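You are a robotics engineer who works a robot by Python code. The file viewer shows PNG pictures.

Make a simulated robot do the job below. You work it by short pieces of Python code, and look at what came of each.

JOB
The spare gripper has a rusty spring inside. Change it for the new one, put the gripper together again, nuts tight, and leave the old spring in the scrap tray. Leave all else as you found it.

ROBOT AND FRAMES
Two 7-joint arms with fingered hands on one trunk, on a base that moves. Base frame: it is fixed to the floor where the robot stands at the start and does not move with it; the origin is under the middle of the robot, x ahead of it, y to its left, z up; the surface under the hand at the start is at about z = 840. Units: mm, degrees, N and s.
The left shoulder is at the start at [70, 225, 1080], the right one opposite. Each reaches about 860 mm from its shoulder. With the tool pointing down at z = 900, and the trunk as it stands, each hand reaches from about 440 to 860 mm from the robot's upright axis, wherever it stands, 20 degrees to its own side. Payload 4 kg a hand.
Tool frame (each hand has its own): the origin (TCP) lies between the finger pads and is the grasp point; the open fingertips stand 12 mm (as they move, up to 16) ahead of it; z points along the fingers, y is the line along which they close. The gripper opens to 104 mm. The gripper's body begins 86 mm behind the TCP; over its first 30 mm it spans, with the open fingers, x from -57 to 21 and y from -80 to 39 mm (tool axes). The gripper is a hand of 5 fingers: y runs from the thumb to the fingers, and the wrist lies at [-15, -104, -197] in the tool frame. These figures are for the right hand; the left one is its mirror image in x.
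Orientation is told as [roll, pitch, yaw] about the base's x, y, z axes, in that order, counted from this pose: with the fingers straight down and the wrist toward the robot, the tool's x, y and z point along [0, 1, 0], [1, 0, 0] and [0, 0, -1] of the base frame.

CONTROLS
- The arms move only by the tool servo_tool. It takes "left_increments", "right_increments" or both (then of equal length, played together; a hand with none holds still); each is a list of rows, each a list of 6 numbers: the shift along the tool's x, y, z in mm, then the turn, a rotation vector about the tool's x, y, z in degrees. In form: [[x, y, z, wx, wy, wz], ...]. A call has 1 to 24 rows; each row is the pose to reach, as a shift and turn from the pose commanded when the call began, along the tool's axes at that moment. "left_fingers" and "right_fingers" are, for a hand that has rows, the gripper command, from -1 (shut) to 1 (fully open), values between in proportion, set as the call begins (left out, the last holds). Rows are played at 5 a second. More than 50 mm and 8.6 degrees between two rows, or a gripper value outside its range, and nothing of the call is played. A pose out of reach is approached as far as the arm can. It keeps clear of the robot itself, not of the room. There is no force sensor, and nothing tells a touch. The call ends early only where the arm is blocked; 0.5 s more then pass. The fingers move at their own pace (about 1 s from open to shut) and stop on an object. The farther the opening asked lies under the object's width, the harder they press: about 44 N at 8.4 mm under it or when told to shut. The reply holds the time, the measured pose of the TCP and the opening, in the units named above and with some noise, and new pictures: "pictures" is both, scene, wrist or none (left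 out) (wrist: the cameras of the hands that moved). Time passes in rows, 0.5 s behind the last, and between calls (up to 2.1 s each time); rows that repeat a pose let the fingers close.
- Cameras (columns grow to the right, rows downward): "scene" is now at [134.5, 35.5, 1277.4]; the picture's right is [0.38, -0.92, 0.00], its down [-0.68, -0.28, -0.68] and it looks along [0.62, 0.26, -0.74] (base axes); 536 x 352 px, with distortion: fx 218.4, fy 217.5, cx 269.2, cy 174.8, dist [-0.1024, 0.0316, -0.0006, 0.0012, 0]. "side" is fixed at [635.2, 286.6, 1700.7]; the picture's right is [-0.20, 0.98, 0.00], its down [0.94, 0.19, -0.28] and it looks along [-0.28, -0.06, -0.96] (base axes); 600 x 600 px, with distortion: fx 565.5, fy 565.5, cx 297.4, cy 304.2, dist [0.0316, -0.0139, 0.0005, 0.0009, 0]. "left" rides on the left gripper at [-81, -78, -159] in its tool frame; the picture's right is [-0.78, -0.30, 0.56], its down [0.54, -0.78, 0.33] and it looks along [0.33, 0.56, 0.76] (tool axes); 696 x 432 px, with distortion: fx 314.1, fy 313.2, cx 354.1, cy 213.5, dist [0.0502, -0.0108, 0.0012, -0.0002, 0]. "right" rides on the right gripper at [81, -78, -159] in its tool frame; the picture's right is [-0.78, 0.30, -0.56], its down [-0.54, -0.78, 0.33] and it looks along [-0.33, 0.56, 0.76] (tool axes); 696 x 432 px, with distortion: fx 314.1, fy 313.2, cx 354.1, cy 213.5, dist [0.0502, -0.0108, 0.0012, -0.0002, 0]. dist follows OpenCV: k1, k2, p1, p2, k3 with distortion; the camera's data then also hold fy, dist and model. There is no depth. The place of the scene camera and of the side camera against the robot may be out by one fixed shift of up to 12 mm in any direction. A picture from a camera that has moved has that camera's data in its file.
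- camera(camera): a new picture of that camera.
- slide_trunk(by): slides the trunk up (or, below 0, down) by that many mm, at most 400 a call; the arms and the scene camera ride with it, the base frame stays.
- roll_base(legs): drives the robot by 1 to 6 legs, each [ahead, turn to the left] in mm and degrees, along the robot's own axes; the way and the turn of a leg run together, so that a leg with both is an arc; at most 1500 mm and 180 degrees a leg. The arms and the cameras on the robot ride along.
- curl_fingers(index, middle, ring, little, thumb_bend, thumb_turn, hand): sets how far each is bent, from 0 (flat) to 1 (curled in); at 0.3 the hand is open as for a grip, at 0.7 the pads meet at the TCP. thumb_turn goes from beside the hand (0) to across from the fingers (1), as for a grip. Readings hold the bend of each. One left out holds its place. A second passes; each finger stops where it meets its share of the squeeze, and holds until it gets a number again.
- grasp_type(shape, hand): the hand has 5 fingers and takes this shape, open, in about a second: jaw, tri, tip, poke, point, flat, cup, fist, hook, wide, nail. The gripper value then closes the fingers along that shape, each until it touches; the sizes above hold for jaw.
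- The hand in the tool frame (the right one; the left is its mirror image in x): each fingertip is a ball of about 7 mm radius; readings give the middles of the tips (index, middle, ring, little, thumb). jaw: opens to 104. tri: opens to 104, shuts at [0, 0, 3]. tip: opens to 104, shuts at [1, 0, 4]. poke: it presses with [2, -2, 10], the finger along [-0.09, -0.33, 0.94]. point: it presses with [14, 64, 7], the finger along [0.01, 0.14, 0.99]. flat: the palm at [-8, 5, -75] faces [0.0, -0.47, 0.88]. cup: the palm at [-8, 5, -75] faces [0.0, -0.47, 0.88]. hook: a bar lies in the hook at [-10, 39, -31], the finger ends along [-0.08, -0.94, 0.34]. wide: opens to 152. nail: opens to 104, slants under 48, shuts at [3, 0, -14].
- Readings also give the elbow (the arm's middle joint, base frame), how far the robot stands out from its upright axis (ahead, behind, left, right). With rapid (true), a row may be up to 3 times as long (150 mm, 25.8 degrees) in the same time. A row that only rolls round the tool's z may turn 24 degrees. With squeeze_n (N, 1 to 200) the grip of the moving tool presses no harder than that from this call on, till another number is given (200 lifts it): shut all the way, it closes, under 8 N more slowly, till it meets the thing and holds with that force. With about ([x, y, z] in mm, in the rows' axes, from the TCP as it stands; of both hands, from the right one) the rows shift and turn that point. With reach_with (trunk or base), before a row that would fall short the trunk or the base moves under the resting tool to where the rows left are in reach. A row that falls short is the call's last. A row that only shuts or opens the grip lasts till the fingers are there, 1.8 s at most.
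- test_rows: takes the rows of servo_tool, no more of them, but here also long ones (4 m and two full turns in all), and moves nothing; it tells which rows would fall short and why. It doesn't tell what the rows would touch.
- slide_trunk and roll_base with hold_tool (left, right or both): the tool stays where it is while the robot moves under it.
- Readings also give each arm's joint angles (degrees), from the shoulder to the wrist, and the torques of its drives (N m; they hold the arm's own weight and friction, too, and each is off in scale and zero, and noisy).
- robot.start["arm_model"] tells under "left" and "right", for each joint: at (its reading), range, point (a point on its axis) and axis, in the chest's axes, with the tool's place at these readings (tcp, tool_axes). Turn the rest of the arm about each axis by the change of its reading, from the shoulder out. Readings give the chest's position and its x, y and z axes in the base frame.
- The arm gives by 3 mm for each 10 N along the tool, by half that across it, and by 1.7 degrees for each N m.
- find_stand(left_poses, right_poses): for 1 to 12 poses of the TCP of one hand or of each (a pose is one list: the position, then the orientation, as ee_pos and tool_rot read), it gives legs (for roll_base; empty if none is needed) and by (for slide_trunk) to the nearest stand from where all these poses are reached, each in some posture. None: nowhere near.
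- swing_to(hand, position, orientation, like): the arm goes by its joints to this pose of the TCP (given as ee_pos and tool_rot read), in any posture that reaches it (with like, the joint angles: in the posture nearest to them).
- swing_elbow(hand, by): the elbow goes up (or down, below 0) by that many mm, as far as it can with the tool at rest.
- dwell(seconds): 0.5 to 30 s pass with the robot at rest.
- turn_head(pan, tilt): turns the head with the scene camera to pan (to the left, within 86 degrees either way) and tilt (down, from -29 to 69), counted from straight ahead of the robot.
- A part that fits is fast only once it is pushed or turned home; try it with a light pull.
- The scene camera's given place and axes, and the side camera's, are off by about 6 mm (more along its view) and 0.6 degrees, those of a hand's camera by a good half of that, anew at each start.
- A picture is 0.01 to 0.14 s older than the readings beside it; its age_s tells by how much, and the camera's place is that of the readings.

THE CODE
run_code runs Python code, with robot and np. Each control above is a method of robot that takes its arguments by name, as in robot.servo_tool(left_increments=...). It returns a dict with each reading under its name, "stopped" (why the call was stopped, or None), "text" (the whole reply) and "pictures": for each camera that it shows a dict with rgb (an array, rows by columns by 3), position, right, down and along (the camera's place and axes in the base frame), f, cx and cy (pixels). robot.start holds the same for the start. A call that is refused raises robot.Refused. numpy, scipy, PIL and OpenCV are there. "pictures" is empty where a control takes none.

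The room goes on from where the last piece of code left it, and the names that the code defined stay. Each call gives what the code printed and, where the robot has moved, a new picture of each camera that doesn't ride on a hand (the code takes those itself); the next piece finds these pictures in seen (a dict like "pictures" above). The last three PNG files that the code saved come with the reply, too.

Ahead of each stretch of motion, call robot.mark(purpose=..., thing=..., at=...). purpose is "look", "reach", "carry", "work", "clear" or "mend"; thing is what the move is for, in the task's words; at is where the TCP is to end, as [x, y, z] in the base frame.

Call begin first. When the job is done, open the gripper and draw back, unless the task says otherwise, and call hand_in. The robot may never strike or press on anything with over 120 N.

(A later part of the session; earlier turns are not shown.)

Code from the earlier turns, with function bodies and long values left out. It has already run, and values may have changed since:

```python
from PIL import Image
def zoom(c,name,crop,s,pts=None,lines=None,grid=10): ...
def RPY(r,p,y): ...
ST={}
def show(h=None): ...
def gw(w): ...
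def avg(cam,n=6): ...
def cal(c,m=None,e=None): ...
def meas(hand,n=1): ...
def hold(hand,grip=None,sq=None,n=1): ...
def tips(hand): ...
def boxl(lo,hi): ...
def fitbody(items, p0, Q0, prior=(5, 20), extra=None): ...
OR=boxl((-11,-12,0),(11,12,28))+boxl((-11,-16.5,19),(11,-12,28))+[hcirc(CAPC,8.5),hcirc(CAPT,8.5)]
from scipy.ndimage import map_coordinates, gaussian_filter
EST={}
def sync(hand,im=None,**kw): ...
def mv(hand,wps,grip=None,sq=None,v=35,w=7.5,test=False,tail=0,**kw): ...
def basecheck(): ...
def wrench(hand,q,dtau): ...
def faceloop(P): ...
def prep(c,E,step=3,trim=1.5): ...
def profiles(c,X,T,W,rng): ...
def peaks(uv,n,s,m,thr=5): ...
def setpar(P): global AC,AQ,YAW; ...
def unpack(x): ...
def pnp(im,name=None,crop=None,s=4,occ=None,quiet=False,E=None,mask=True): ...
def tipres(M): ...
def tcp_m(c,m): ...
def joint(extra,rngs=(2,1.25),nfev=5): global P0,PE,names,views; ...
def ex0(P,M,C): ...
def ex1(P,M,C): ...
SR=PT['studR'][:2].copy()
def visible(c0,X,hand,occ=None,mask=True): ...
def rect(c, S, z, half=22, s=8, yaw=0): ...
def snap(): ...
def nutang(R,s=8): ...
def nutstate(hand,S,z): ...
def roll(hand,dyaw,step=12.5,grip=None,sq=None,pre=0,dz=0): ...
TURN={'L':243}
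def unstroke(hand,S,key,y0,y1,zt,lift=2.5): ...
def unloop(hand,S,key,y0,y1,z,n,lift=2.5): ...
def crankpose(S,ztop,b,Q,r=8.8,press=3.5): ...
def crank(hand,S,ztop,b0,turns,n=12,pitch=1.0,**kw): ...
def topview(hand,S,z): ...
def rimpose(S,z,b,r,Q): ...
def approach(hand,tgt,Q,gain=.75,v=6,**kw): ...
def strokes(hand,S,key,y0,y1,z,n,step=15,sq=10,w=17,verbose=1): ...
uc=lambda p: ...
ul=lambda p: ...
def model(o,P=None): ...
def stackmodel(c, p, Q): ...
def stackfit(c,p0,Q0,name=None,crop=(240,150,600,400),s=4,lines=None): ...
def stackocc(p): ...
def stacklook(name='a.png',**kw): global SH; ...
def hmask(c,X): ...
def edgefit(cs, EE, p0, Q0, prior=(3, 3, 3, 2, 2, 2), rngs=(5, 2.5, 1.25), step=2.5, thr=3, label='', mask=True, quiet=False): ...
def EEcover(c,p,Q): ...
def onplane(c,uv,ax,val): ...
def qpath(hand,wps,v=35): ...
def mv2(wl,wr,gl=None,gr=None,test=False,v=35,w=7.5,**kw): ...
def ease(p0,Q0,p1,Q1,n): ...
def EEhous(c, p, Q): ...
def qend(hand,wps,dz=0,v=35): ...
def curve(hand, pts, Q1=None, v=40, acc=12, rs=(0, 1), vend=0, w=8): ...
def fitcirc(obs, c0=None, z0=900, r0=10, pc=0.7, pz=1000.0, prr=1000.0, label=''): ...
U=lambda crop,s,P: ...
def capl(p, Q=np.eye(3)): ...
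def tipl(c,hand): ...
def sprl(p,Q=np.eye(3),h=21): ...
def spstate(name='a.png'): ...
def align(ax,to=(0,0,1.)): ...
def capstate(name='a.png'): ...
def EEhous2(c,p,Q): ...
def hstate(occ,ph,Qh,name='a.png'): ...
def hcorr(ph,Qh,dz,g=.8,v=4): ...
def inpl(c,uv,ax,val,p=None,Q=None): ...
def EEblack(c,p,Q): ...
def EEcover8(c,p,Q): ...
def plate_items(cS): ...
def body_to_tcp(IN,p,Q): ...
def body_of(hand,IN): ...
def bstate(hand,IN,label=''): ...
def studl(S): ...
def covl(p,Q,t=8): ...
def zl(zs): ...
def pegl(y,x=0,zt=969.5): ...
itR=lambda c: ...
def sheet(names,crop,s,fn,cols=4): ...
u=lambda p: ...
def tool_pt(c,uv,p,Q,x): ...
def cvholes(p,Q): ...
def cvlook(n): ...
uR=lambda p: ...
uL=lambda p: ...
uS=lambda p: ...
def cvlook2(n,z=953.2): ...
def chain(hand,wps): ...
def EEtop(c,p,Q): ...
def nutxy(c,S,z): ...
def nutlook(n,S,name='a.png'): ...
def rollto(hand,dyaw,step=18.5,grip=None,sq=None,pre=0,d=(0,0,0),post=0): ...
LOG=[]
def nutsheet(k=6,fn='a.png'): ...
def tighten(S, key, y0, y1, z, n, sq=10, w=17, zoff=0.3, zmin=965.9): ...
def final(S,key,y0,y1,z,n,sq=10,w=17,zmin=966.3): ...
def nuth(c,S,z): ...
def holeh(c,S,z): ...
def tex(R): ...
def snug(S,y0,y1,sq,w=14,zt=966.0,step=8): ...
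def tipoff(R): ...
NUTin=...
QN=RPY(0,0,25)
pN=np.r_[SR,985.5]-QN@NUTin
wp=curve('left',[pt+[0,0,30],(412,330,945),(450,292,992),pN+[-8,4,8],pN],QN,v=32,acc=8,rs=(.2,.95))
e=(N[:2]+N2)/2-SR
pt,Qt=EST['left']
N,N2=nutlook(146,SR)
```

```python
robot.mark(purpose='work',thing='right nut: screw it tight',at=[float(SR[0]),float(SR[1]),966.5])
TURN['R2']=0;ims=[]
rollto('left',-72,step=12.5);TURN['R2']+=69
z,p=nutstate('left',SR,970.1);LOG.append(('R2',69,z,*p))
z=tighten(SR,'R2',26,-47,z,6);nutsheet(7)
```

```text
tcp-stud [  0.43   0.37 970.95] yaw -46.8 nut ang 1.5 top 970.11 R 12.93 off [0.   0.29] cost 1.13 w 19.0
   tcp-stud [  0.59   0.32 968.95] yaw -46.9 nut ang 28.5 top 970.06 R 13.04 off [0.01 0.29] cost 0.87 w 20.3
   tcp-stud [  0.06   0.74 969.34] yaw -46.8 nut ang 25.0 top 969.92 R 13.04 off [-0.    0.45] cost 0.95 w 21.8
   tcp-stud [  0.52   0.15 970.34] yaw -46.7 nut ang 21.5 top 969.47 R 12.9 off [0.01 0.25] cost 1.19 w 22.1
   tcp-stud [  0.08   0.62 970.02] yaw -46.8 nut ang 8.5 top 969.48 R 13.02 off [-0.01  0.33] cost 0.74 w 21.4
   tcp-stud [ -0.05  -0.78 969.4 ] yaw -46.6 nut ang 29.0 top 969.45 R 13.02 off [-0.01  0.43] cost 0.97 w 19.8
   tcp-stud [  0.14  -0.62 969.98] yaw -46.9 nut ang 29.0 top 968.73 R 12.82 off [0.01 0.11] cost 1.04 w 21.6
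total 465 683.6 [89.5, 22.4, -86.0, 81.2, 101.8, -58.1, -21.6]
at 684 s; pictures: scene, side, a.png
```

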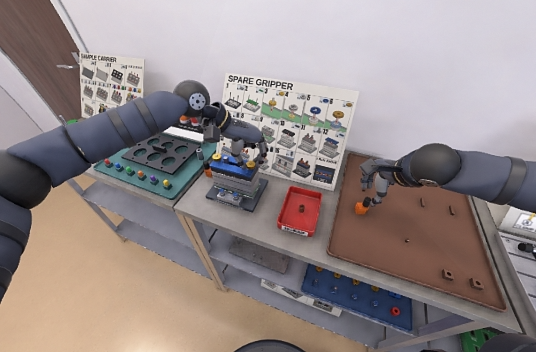

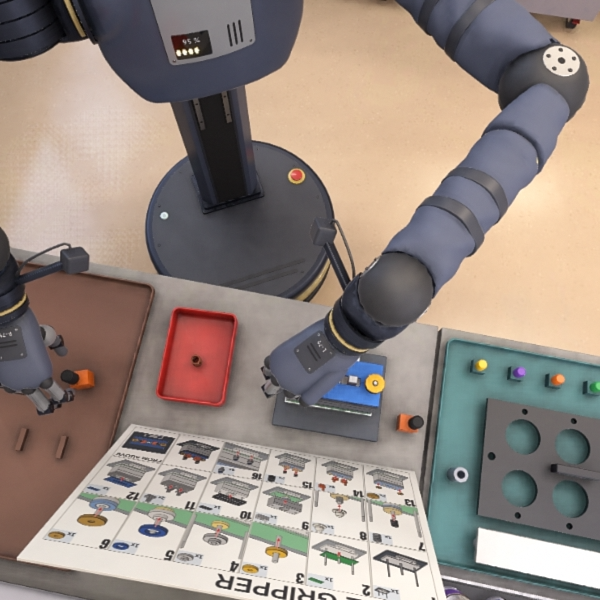

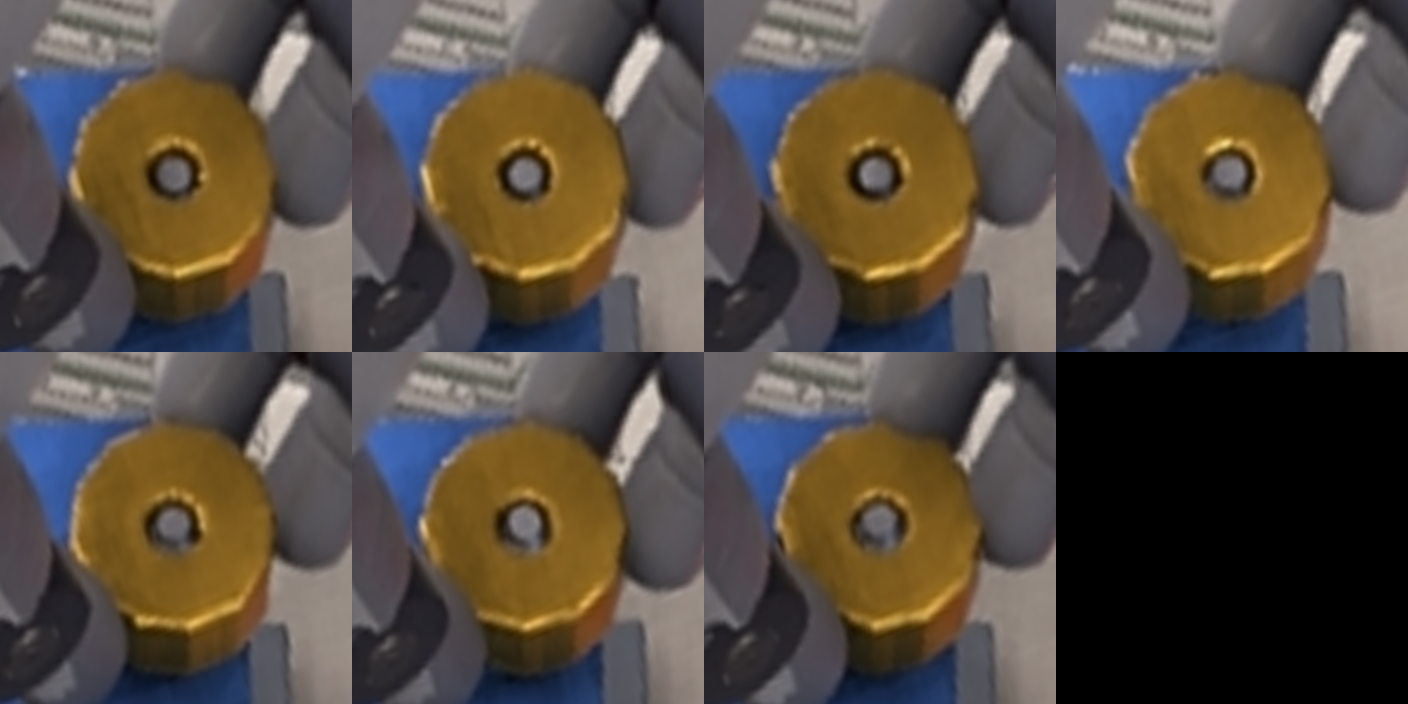

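```python
for k in range(17):
    z=tighten(SR,'R2',26,-47,z,1,zmin=966.2);tx=ST['left_fingertips'][4][0];print('     thumb x',tx)
    if tx<-2.2 and z<967.2 or ST['stopped']: break
nutsheet(8)
```

```text
tcp-stud [  0.24  -0.45 969.17] yaw -46.7 nut ang 19.0 top 968.95 R 12.96 off [0.01 0.14] cost 1.01 w 20.8
total 531 688.7 [91.4, 22.4, -88.2, 81.2, 103.3, -57.1, -21.4]
     thumb x -0.8
   tcp-stud [  0.41  -0.83 968.64] yaw -46.9 nut ang 21.0 top 968.82 R 13.01 off [0.   0.16] cost 0.81 w 19.9
total 597 693.2 [90.0, 22.5, -87.1, 81.2, 102.3, -57.4, -21.7]
     thumb x -0.4
   tcp-stud [  0.33   0.52 968.05] yaw -46.6 nut ang 7.5 top 968.51 R 12.94 off [-0.01  0.25] cost 1.06 w 21.1
total 663 698.3 [89.2, 22.5, -85.1, 81.3, 100.8, -58.8, -21.0]
     thumb x 0.6
   tcp-stud [  0.1    0.56 968.92] yaw -46.7 nut ang 1.0 top 968.38 R 12.88 off [0.01 0.26] cost 1.13 w 20.0
total 729 703.1 [89.6, 22.7, -86.2, 81.5, 101.7, -57.8, -21.3]
     thumb x 0.5
   tcp-stud [ -0.58  -0.63 968.16] yaw -46.9 nut ang 23.5 top 968.18 R 12.97 off [-0.01  0.12] cost 0.91 w 21.0
total 795 707.7 [88.6, 22.4, -84.9, 81.4, 100.2, -58.8, -21.1]
     thumb x -0.5
   tcp-stud [  0.24   0.4  968.21] yaw -46.8 nut ang 11.0 top 967.9 R 12.98 off [-0.    0.41] cost 1.04 w 20.4
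total 861 712.3 [89.6, 22.4, -86.5, 81.0, 101.9, -58.0, -21.5]
     thumb x -0.8
   tcp-stud [  0.26  -0.75 968.57] yaw -46.8 nut ang 2.5 top 967.59 R 12.96 off [-0.01  0.11] cost 1.01 w 21.8
total 927 717.1 [88.7, 22.2, -84.9, 81.1, 100.5, -59.0, -21.1]
     thumb x -1.2
   tcp-stud [  0.31  -0.07 968.37] yaw -46.7 nut ang 28.5 top 967.41 R 12.96 off [-0.    0.32] cost 1.08 w 20.9
total 993 722.1 [89.9, 22.3, -86.4, 81.0, 101.8, -58.2, -21.2]
     thumb x -1.4
   tcp-stud [  1.12   0.68 968.2 ] yaw -46.8 nut ang 15.0 top 967.44 R 12.95 off [0.02 0.12] cost 1.13 w 18.7
total 1059 726.9 [88.3, 22.2, -84.6, 80.7, 100.4, -59.3, -21.5]
     thumb x 1.3
   tcp-stud [  0.11  -0.3  967.08] yaw -46.9 nut ang 7.0 top 967.26 R 12.99 off [-0.    0.16] cost 0.96 w 17.9
total 1125 731.5 [89.6, 22.6, -86.9, 81.3, 102.2, -57.4, -21.8]
     thumb x 0.1
   tcp-stud [  0.41  -0.12 967.7 ] yaw -46.8 nut ang 27.0 top 966.98 R 12.96 off [-0.01  0.18] cost 1.05 w 17.9
total 1191 736.9 [89.3, 22.4, -85.6, 81.2, 101.0, -58.5, -21.2]
     thumb x 0.1
   tcp-stud [ -0.51  -0.03 968.46] yaw -47.1 nut ang 25.0 top 966.61 R 12.91 off [0.02 0.15] cost 1.12 w 20.4
total 1257 741.5 [89.7, 22.7, -86.8, 81.5, 101.9, -57.4, -21.7]
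     thumb x 0.0
   tcp-stud [  0.36   1.26 966.91] yaw -46.9 nut ang 13.0 top 966.62 R 13.03 off [0.   0.22] cost 0.86 w 20.9
total 1323 746.1 [88.3, 22.4, -84.8, 81.0, 100.5, -59.1, -21.6]
     thumb x 0.6
   tcp-stud [ -0.2    0.61 966.48] yaw -46.5 nut ang 1.0 top 966.53 R 12.95 off [0. 0.] cost 1.01 w 18.4
total 1389 750.8 [89.3, 22.6, -86.3, 81.3, 101.4, -58.0, -21.3]
     thumb x 0.5
   tcp-stud [ -0.3    0.39 967.1 ] yaw -46.8 nut ang 27.5 top 966.47 R 12.86 off [0.02 0.35] cost 1.35 w 20.3
total 1455 755.5 [88.5, 22.4, -84.6, 81.3, 100.4, -59.2, -21.2]
     thumb x -0.5
   tcp-stud [ -0.64  -0.93 966.21] yaw -46.9 nut ang 5.0 top 966.21 R 12.77 off [-0.01  0.31] cost 1.66 w 16.4
total 1521 760.4 [89.4, 22.4, -86.2, 81.1, 101.9, -58.1, -21.6]
     thumb x -1.8
   tcp-stud [ -1.32  -1.96 966.9 ] yaw -46.9 nut ang 25.5 top 966.57 R 12.45 off [-0.03 -0.23] cost 1.29 w 20.7
total 1587 765.0 [88.4, 22.4, -84.9, 81.5, 100.3, -58.8, -20.9]
     thumb x -3.9
at 765 s; pictures: scene, side, a.png
```

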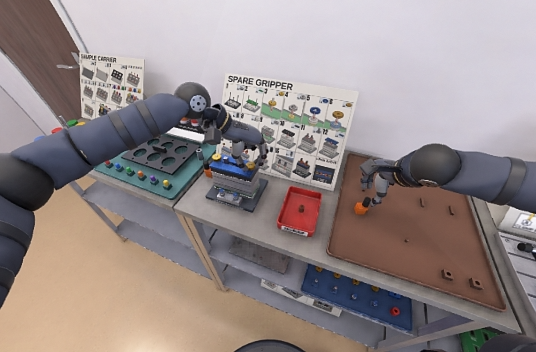

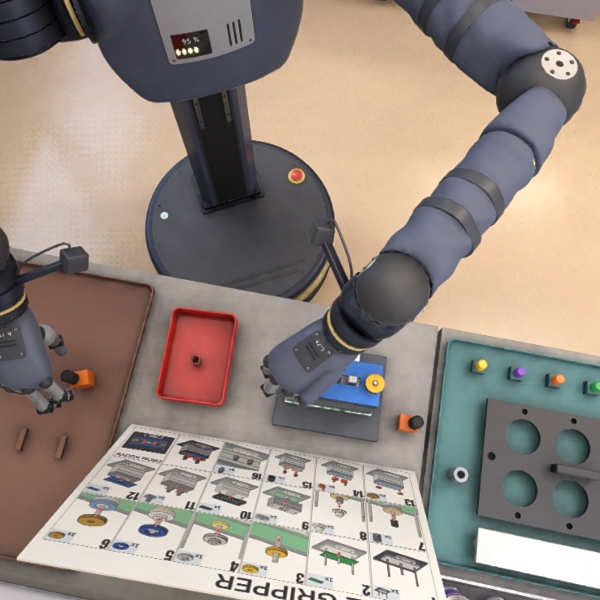

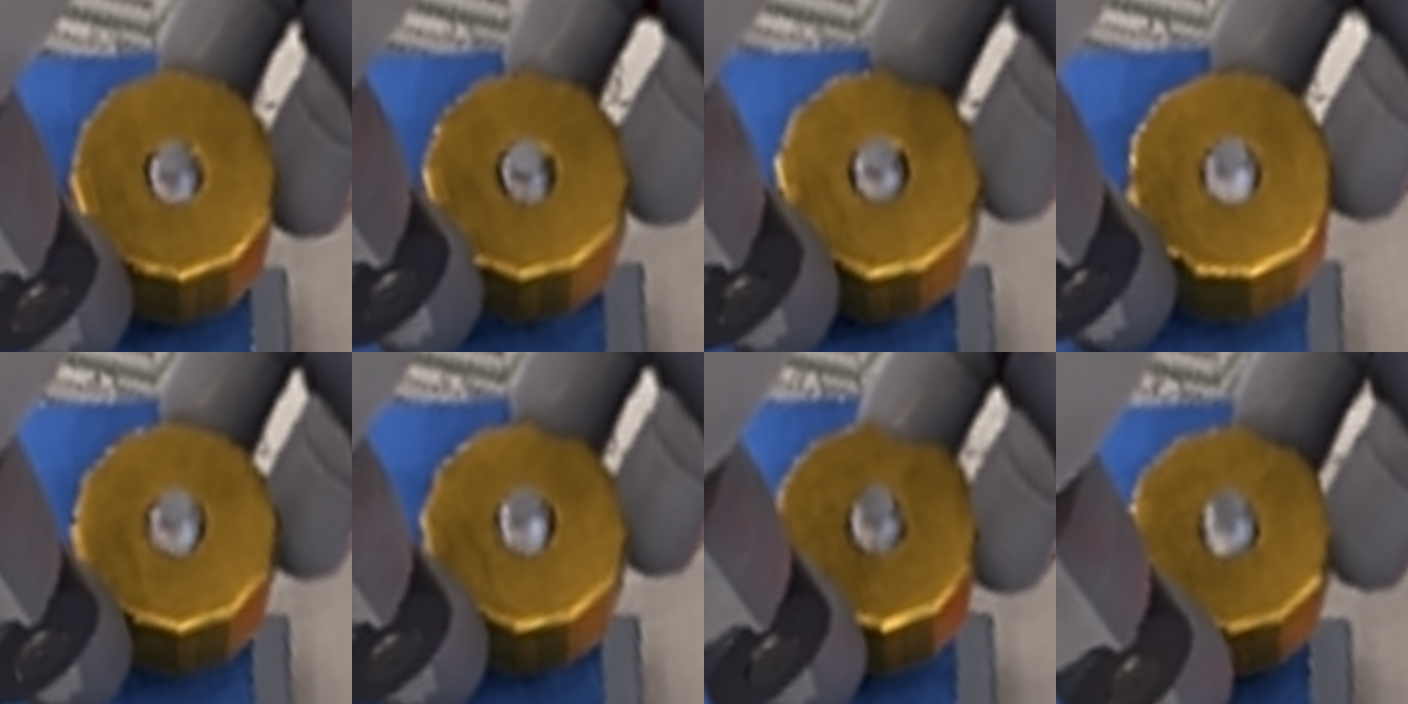

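```python
show('left')
snug(SR,-2,-47,22,step=9)
nutsheet(2)
```

```text
left pos [508.0, 259.5, 966.9] rot [0.0, -0.4, -46.9] w 20.7 tri q [88.4, 22.4, -84.9, 81.5, 100.3, -58.8, -20.9]
t 765.0 stopped None
open: tcp [  1.04   0.27 965.71] -1.8 top 966.07 ang 1.0
end: tcp [ -0.37  -1.71 965.77] -46.7 top 966.36 ang 27.5
tips [[-9.7, 12.3, 4.0], [9.5, 13.9, 3.4], [25.9, -5.3, -65.9], [37.0, -6.0, -69.5], [-3.0, -14.8, 3.0]] w 15.9 tq [17.54, 1.9, 8.99, 0.66, -0.22, 1.09, -0.01]
at 769 s; pictures: scene, side, a.png
```

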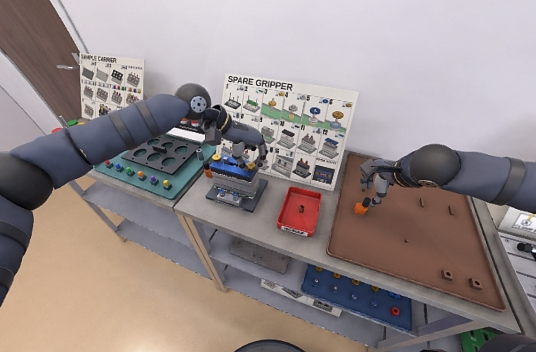

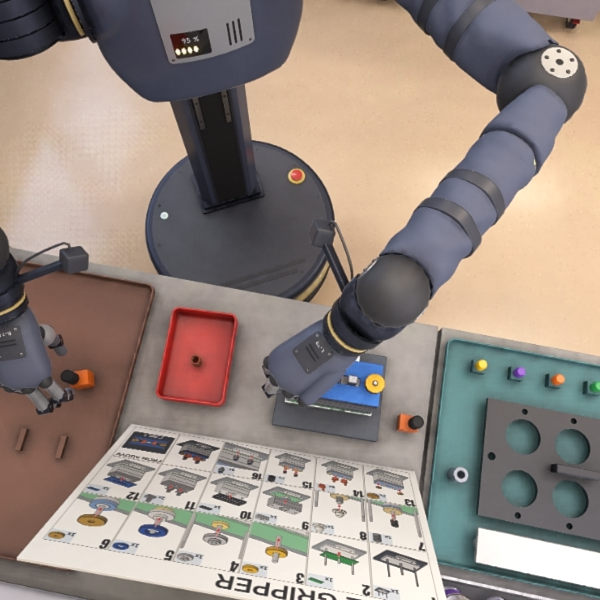

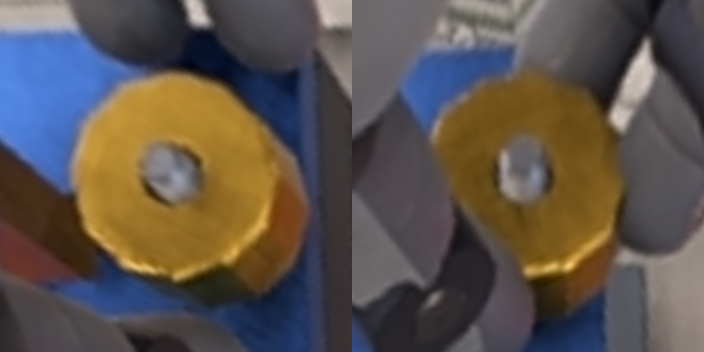

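```python
import inspect
robot.mark(purpose='work',thing='right nut',at=[508.4,259.5,965.8])
snug(SR,-2,-47,26,step=9,zt=965.8)
print(ST['stopped'],ST['left_grip_width'],ST['left_joint angles'])
```

```text
open: tcp [  1.58   0.48 965.36] -1.9 top 965.72 ang 27.0
end: tcp [  0.49  -1.94 965.3 ] -47.0 top 966.31 ang 27.0
tips [[-8.8, 14.2, 4.0], [9.0, 14.0, 3.1], [24.9, -4.1, -66.2], [36.9, -6.2, -71.4], [-2.7, -14.8, 2.9]] w 16.6 tq [16.96, 0.88, 9.44, -0.05, -0.29, 0.94, -0.03]
None 16.6 [90.2, 22.2, -87.7, 80.8, 102.8, -57.2, -22.0]
at 774 s; pictures: scene, side
```

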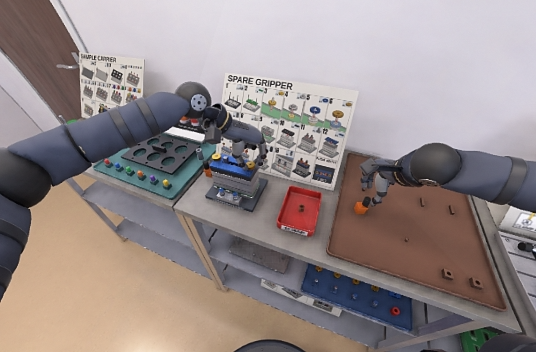

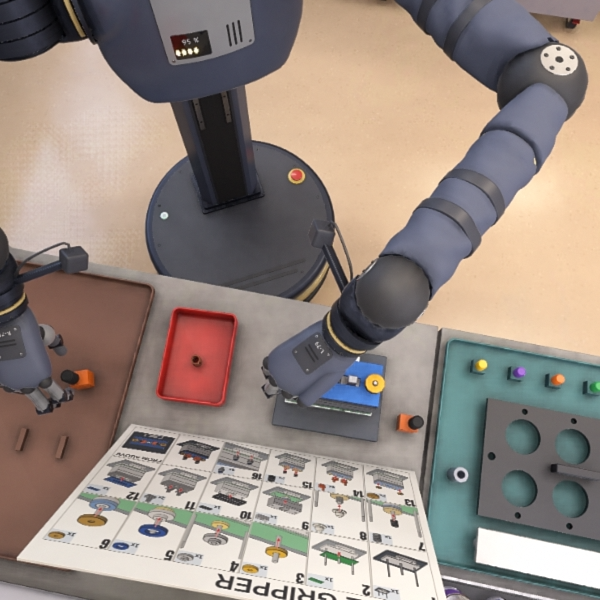

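```python
nutsheet(8,'a.png')
print(LOG[-12:])
im=avg('left',8);Image.fromarray(im['rgb']).resize((1392,864),Image.LANCZOS).save('b.png')
```

```text
[('R2', 861, np.float64(967.896720533594), np.float64(508.59135355207786), np.float64(259.8544653355496), np.float64(968.2135520510702)), ('R2', 927, np.float64(967.5890669162616), np.float64(508.61406097835106), np.float64(258.70503293658794), np.float64(968.5710044615149)), ('R2', 993, np.float64(967.408189258722), np.float64(508.6651384278956), np.float64(259.3909327362936), np.float64(968.3684239637998)), ('R2', 1059, np.float64(967.4362946978889), np.float64(509.4808222279054), np.float64(260.1438408141718), np.float64(968.2027808900368)), ('R2', 1125, np.float64(967.2591876652194), np.float64(508.46289333683904), np.float64(259.16298915646826), np.float64(967.0801676993594)), ('R2', 1191, np.float64(966.9836063632299), np.float64(508.7693281419903), np.float64(259.3365290192207), np.float64(967.7044942289282)), ('R2', 1257, np.float64(966.6096255746281), np.float64(507.84510810366874), np.float64(259.430596311227), np.float64(968.4648312278551)), ('R2', 1323, np.float64(966.6235245009956), np.float64(508.71951105824587), np.float64(260.72096593993086), np.float64(966.9120902559052)), ('R2', 1389, np.float64(966.5258468243127), np.float64(508.15604353462834), np.float64(260.0668320482753), np.float64(966.479261285907)), ('R2', 1455, np.float64(966.4716110187028), np.float64(508.0522713655823), np.float64(259.84977638085854), np.float64(967.1020586223542)), ('R2', 1521, np.float64(966.2082112203038), np.float64(507.71893922080716), np.float64(258.52924191533225), np.float64(966.2069920240745)), ('R2', 1587, np.float64(966.5692227362247), np.float64(507.0400837075489), np.float64(257.5001925829209), np.float64(966.8979296796645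))]
at 774 s; pictures: a.png, b.png
```

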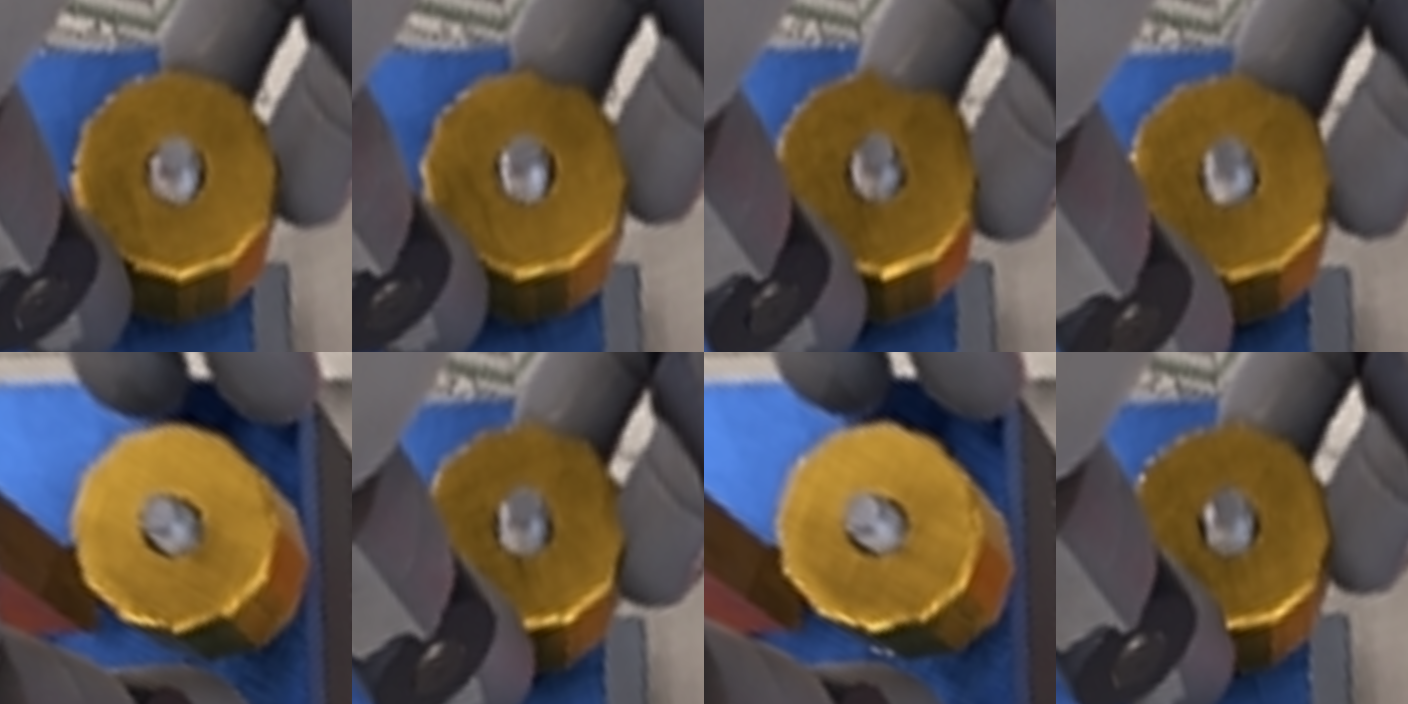

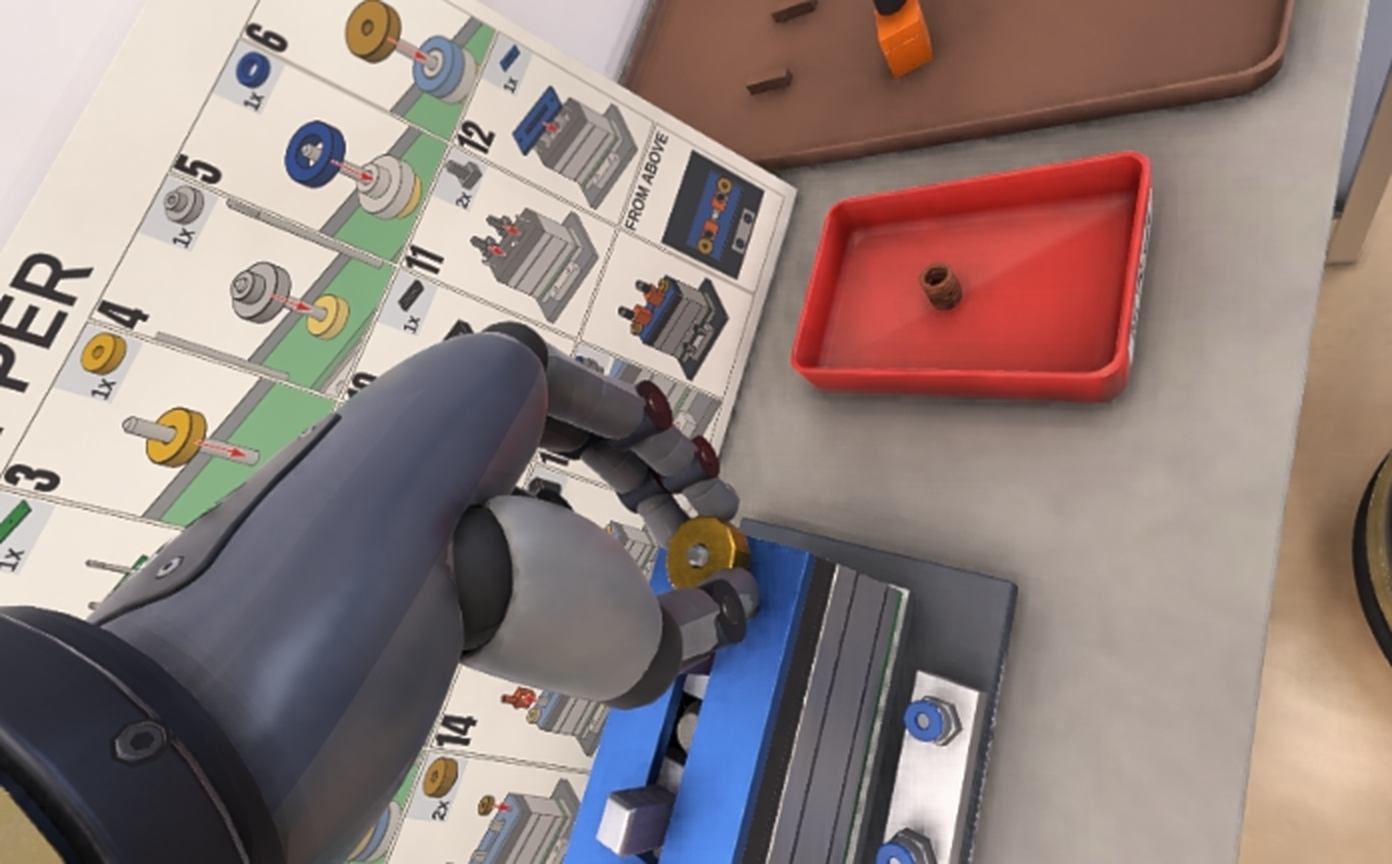

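```python
def streak(R,s=8):
    Y=R.astype(float)[...,:2].mean(2);c0=R.shape[0]/2-.5;yy,xx=np.mgrid[:R.shape[0],:R.shape[1]];r=np.hypot(xx-c0,yy-c0)/s
    m=(r>5)&(r<9.5)&(R[...,0].astype(int)-R[...,2]>50)
    from scipy.ndimage import binary_erosion
    m=binary_erosion(m,iterations=3)
    Z=gaussian_filter(Y*m,1.5)/np.maximum(gaussian_filter(m*1.,1.5),1e-3)-gaussian_filter(Y*m,7)/np.maximum(gaussian_filter(m*1.,7),1e-3);Z=Z*m
    out=[]
    for a in range(0,180,2):
        t=(xx-c0)*np.sin(np.radians(a))-(yy-c0)*np.cos(np.radians(a));k=np.round(t[m]/2).astype(int);k-=k.min()
        S_=np.bincount(k,Z[m]);N=np.bincount(k);out.append((S_**2/np.maximum(N,1)).sum()/(Z[m]**2).sum())
    return 2*int(np.argmax(out)),round(max(out),2),Z
W=Image.new('L',(352*4,352*2))
c=pnp(avg('left',24),quiet=True);z_,a1,r_,R1=nuth(c,SR,966.3);print(z_,a1)
for i,R in enumerate(ims[-7:]+[R1]):
    a,q,Z=streak(R);print(i,a,q);W.paste(Image.fromarray(np.clip(128+Z*30,0,255).astype(np.uint8)),((i%4)*352,(i//4)*352))
W.save('a.png')
```

```text
966.3705361125616 25.5
0 64 0.31
1 98 0.21
2 156 0.22
3 30 0.26
4 76 0.21
5 34 0.28
6 92 0.18
7 86 0.18
at 774 s; pictures: a.png
```

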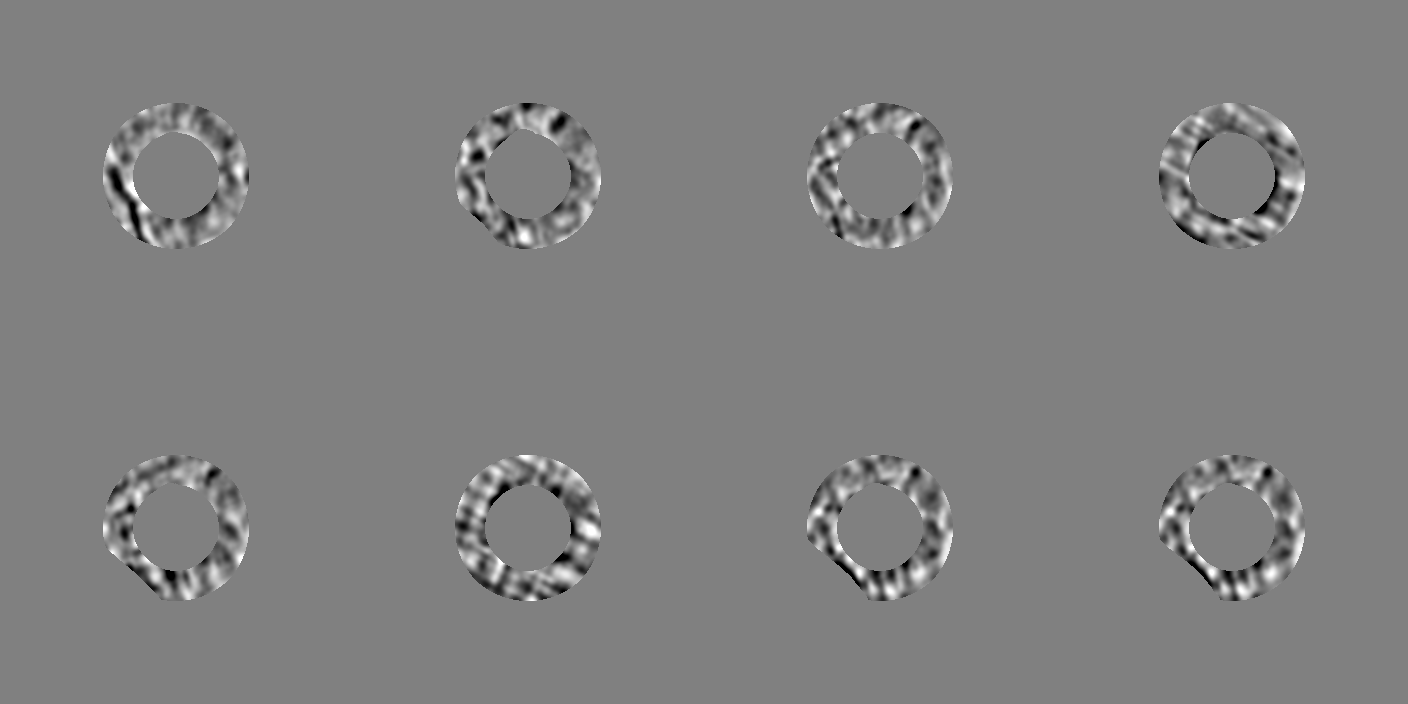

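```python
robot.mark(purpose='clear',thing='right nut',at=[508.4,259.5,965.8])
hold('left',gw(36),sq=10,n=2)
c=sync('left',avg('left',12));z_,a1,r_,R1=nuth(c,SR,966.3);print(z_,a1,streak(R1)[:2]);ims.append(R1);nutsheet(4,'a.png')
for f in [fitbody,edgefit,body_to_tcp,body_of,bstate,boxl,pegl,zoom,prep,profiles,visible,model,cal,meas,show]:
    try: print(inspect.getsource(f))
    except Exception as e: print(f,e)
print(OR)
```

```text
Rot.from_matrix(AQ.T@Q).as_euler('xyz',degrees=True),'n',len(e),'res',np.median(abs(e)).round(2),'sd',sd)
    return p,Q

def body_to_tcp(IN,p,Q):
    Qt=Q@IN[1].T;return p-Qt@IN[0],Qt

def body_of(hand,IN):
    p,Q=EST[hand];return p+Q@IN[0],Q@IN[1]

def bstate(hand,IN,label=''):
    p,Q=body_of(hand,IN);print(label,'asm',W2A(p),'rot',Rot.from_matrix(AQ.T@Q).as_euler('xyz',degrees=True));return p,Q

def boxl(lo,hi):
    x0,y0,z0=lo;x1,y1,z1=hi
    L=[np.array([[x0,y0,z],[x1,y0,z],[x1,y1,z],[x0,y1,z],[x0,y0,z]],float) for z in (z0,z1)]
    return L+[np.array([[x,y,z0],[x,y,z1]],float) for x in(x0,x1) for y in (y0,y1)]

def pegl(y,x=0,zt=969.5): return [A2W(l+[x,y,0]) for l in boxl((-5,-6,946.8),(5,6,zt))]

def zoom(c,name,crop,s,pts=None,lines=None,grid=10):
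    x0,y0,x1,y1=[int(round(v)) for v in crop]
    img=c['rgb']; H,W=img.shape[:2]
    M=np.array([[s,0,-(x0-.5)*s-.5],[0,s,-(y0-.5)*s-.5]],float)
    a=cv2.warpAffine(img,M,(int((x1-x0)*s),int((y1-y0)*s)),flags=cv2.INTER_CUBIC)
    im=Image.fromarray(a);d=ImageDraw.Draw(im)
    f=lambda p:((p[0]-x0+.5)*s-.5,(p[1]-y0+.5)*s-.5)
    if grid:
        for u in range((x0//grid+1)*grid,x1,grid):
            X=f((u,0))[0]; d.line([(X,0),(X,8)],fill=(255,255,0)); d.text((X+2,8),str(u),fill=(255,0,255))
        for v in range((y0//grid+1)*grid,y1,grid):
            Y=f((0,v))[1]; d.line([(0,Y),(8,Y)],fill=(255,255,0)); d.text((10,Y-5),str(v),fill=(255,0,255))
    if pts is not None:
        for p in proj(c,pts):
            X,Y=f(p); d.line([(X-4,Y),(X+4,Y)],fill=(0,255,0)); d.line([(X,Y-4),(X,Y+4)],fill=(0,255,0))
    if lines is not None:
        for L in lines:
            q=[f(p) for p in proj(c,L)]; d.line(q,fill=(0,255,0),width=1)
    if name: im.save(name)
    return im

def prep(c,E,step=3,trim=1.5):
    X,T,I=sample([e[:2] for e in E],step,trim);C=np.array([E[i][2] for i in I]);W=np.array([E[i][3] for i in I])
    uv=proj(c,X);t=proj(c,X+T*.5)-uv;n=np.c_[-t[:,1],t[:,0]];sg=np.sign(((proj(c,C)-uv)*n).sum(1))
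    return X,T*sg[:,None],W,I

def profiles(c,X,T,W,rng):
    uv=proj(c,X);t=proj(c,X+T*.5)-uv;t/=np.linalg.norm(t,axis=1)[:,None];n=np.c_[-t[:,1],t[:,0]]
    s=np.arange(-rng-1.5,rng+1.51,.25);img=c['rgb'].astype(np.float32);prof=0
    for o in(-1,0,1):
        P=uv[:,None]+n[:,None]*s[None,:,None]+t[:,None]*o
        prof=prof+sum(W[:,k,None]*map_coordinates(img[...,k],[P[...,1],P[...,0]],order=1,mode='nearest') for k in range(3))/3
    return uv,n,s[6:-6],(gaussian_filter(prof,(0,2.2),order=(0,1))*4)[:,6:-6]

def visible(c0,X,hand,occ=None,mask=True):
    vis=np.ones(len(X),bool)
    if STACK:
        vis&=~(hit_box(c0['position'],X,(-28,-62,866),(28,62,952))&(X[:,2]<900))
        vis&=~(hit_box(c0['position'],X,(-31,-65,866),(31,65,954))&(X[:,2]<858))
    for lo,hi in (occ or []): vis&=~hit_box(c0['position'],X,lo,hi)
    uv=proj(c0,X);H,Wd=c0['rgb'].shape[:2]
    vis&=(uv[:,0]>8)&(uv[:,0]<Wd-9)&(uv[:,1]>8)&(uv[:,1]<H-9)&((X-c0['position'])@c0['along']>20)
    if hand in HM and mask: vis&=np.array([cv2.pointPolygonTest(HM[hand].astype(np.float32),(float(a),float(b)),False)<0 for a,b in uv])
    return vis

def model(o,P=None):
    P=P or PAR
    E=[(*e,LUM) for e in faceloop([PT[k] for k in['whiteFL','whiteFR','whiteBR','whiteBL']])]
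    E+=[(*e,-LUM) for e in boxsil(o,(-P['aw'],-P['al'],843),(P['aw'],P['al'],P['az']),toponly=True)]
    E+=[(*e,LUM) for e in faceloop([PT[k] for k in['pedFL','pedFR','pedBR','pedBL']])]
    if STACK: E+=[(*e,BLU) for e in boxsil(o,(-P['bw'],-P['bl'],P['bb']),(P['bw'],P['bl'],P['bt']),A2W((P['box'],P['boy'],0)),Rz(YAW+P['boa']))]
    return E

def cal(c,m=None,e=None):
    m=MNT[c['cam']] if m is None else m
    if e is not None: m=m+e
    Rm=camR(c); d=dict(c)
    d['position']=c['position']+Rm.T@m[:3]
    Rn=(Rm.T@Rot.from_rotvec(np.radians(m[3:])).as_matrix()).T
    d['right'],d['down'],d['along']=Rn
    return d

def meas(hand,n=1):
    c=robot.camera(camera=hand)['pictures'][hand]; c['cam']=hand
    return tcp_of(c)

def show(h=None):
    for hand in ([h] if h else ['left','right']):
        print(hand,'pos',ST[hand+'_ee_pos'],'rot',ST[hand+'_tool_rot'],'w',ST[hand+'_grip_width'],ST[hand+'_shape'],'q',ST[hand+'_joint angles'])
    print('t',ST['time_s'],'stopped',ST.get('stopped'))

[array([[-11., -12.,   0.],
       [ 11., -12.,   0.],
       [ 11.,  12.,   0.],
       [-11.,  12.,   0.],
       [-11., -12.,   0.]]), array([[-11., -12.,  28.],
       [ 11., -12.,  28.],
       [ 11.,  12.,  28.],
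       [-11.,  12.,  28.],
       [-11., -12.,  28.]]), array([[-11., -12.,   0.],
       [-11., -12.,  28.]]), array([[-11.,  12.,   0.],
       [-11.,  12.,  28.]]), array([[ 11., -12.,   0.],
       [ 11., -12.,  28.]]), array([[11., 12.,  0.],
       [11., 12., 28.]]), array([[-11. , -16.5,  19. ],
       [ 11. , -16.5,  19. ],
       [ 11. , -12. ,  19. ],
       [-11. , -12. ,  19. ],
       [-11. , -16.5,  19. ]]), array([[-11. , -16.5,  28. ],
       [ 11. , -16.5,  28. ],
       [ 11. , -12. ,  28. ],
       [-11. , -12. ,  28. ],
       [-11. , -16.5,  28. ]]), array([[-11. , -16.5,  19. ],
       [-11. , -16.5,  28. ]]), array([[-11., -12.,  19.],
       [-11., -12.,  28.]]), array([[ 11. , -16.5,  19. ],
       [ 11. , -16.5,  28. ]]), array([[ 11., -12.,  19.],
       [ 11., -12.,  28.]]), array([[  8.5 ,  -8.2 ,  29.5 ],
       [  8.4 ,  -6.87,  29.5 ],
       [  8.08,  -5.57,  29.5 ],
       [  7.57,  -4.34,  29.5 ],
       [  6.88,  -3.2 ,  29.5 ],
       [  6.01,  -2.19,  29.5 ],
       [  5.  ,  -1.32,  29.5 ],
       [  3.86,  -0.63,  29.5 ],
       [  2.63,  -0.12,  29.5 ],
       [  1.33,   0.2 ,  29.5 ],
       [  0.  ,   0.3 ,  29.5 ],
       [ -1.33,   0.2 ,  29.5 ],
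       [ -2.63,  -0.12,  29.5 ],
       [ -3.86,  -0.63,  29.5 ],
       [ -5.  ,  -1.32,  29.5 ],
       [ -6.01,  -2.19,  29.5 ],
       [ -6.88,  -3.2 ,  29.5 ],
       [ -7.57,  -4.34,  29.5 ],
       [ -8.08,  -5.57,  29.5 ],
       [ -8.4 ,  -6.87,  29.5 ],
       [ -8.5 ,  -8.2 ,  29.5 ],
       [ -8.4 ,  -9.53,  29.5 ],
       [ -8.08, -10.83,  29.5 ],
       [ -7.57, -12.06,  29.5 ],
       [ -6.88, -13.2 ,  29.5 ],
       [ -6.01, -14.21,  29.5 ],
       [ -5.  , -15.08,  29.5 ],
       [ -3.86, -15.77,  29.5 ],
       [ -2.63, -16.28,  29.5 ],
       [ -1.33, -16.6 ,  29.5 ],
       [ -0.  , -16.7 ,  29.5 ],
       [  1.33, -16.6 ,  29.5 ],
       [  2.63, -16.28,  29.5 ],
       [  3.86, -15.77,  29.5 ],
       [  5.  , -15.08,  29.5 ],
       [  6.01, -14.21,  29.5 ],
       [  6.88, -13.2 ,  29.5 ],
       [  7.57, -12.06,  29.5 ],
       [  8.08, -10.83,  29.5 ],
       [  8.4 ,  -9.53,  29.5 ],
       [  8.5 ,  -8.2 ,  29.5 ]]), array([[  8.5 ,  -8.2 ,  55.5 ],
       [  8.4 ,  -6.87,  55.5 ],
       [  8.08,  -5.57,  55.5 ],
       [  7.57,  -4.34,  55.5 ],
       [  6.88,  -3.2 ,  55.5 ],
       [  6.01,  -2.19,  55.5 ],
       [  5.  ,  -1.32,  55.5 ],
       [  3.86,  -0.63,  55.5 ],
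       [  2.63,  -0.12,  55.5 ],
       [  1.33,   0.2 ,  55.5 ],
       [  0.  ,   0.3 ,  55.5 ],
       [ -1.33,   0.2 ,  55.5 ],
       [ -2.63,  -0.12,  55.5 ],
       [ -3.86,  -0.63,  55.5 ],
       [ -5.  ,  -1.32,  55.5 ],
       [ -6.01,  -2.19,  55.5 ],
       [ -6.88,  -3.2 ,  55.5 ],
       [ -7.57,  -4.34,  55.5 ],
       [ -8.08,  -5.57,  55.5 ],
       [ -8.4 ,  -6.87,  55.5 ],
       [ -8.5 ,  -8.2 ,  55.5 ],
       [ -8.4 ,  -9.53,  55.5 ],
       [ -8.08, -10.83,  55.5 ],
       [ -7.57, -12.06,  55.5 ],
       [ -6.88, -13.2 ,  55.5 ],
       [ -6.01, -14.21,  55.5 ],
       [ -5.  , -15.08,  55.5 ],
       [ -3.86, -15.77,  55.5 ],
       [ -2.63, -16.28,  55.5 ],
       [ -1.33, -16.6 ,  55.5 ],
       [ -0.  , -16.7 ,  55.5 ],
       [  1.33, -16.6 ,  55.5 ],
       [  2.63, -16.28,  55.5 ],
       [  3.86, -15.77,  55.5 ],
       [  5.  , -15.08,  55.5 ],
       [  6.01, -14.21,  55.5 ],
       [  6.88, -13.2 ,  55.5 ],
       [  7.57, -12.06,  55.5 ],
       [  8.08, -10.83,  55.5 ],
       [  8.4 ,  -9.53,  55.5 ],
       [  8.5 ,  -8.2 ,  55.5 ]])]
at 776 s; pictures: scene, side, a.png
```

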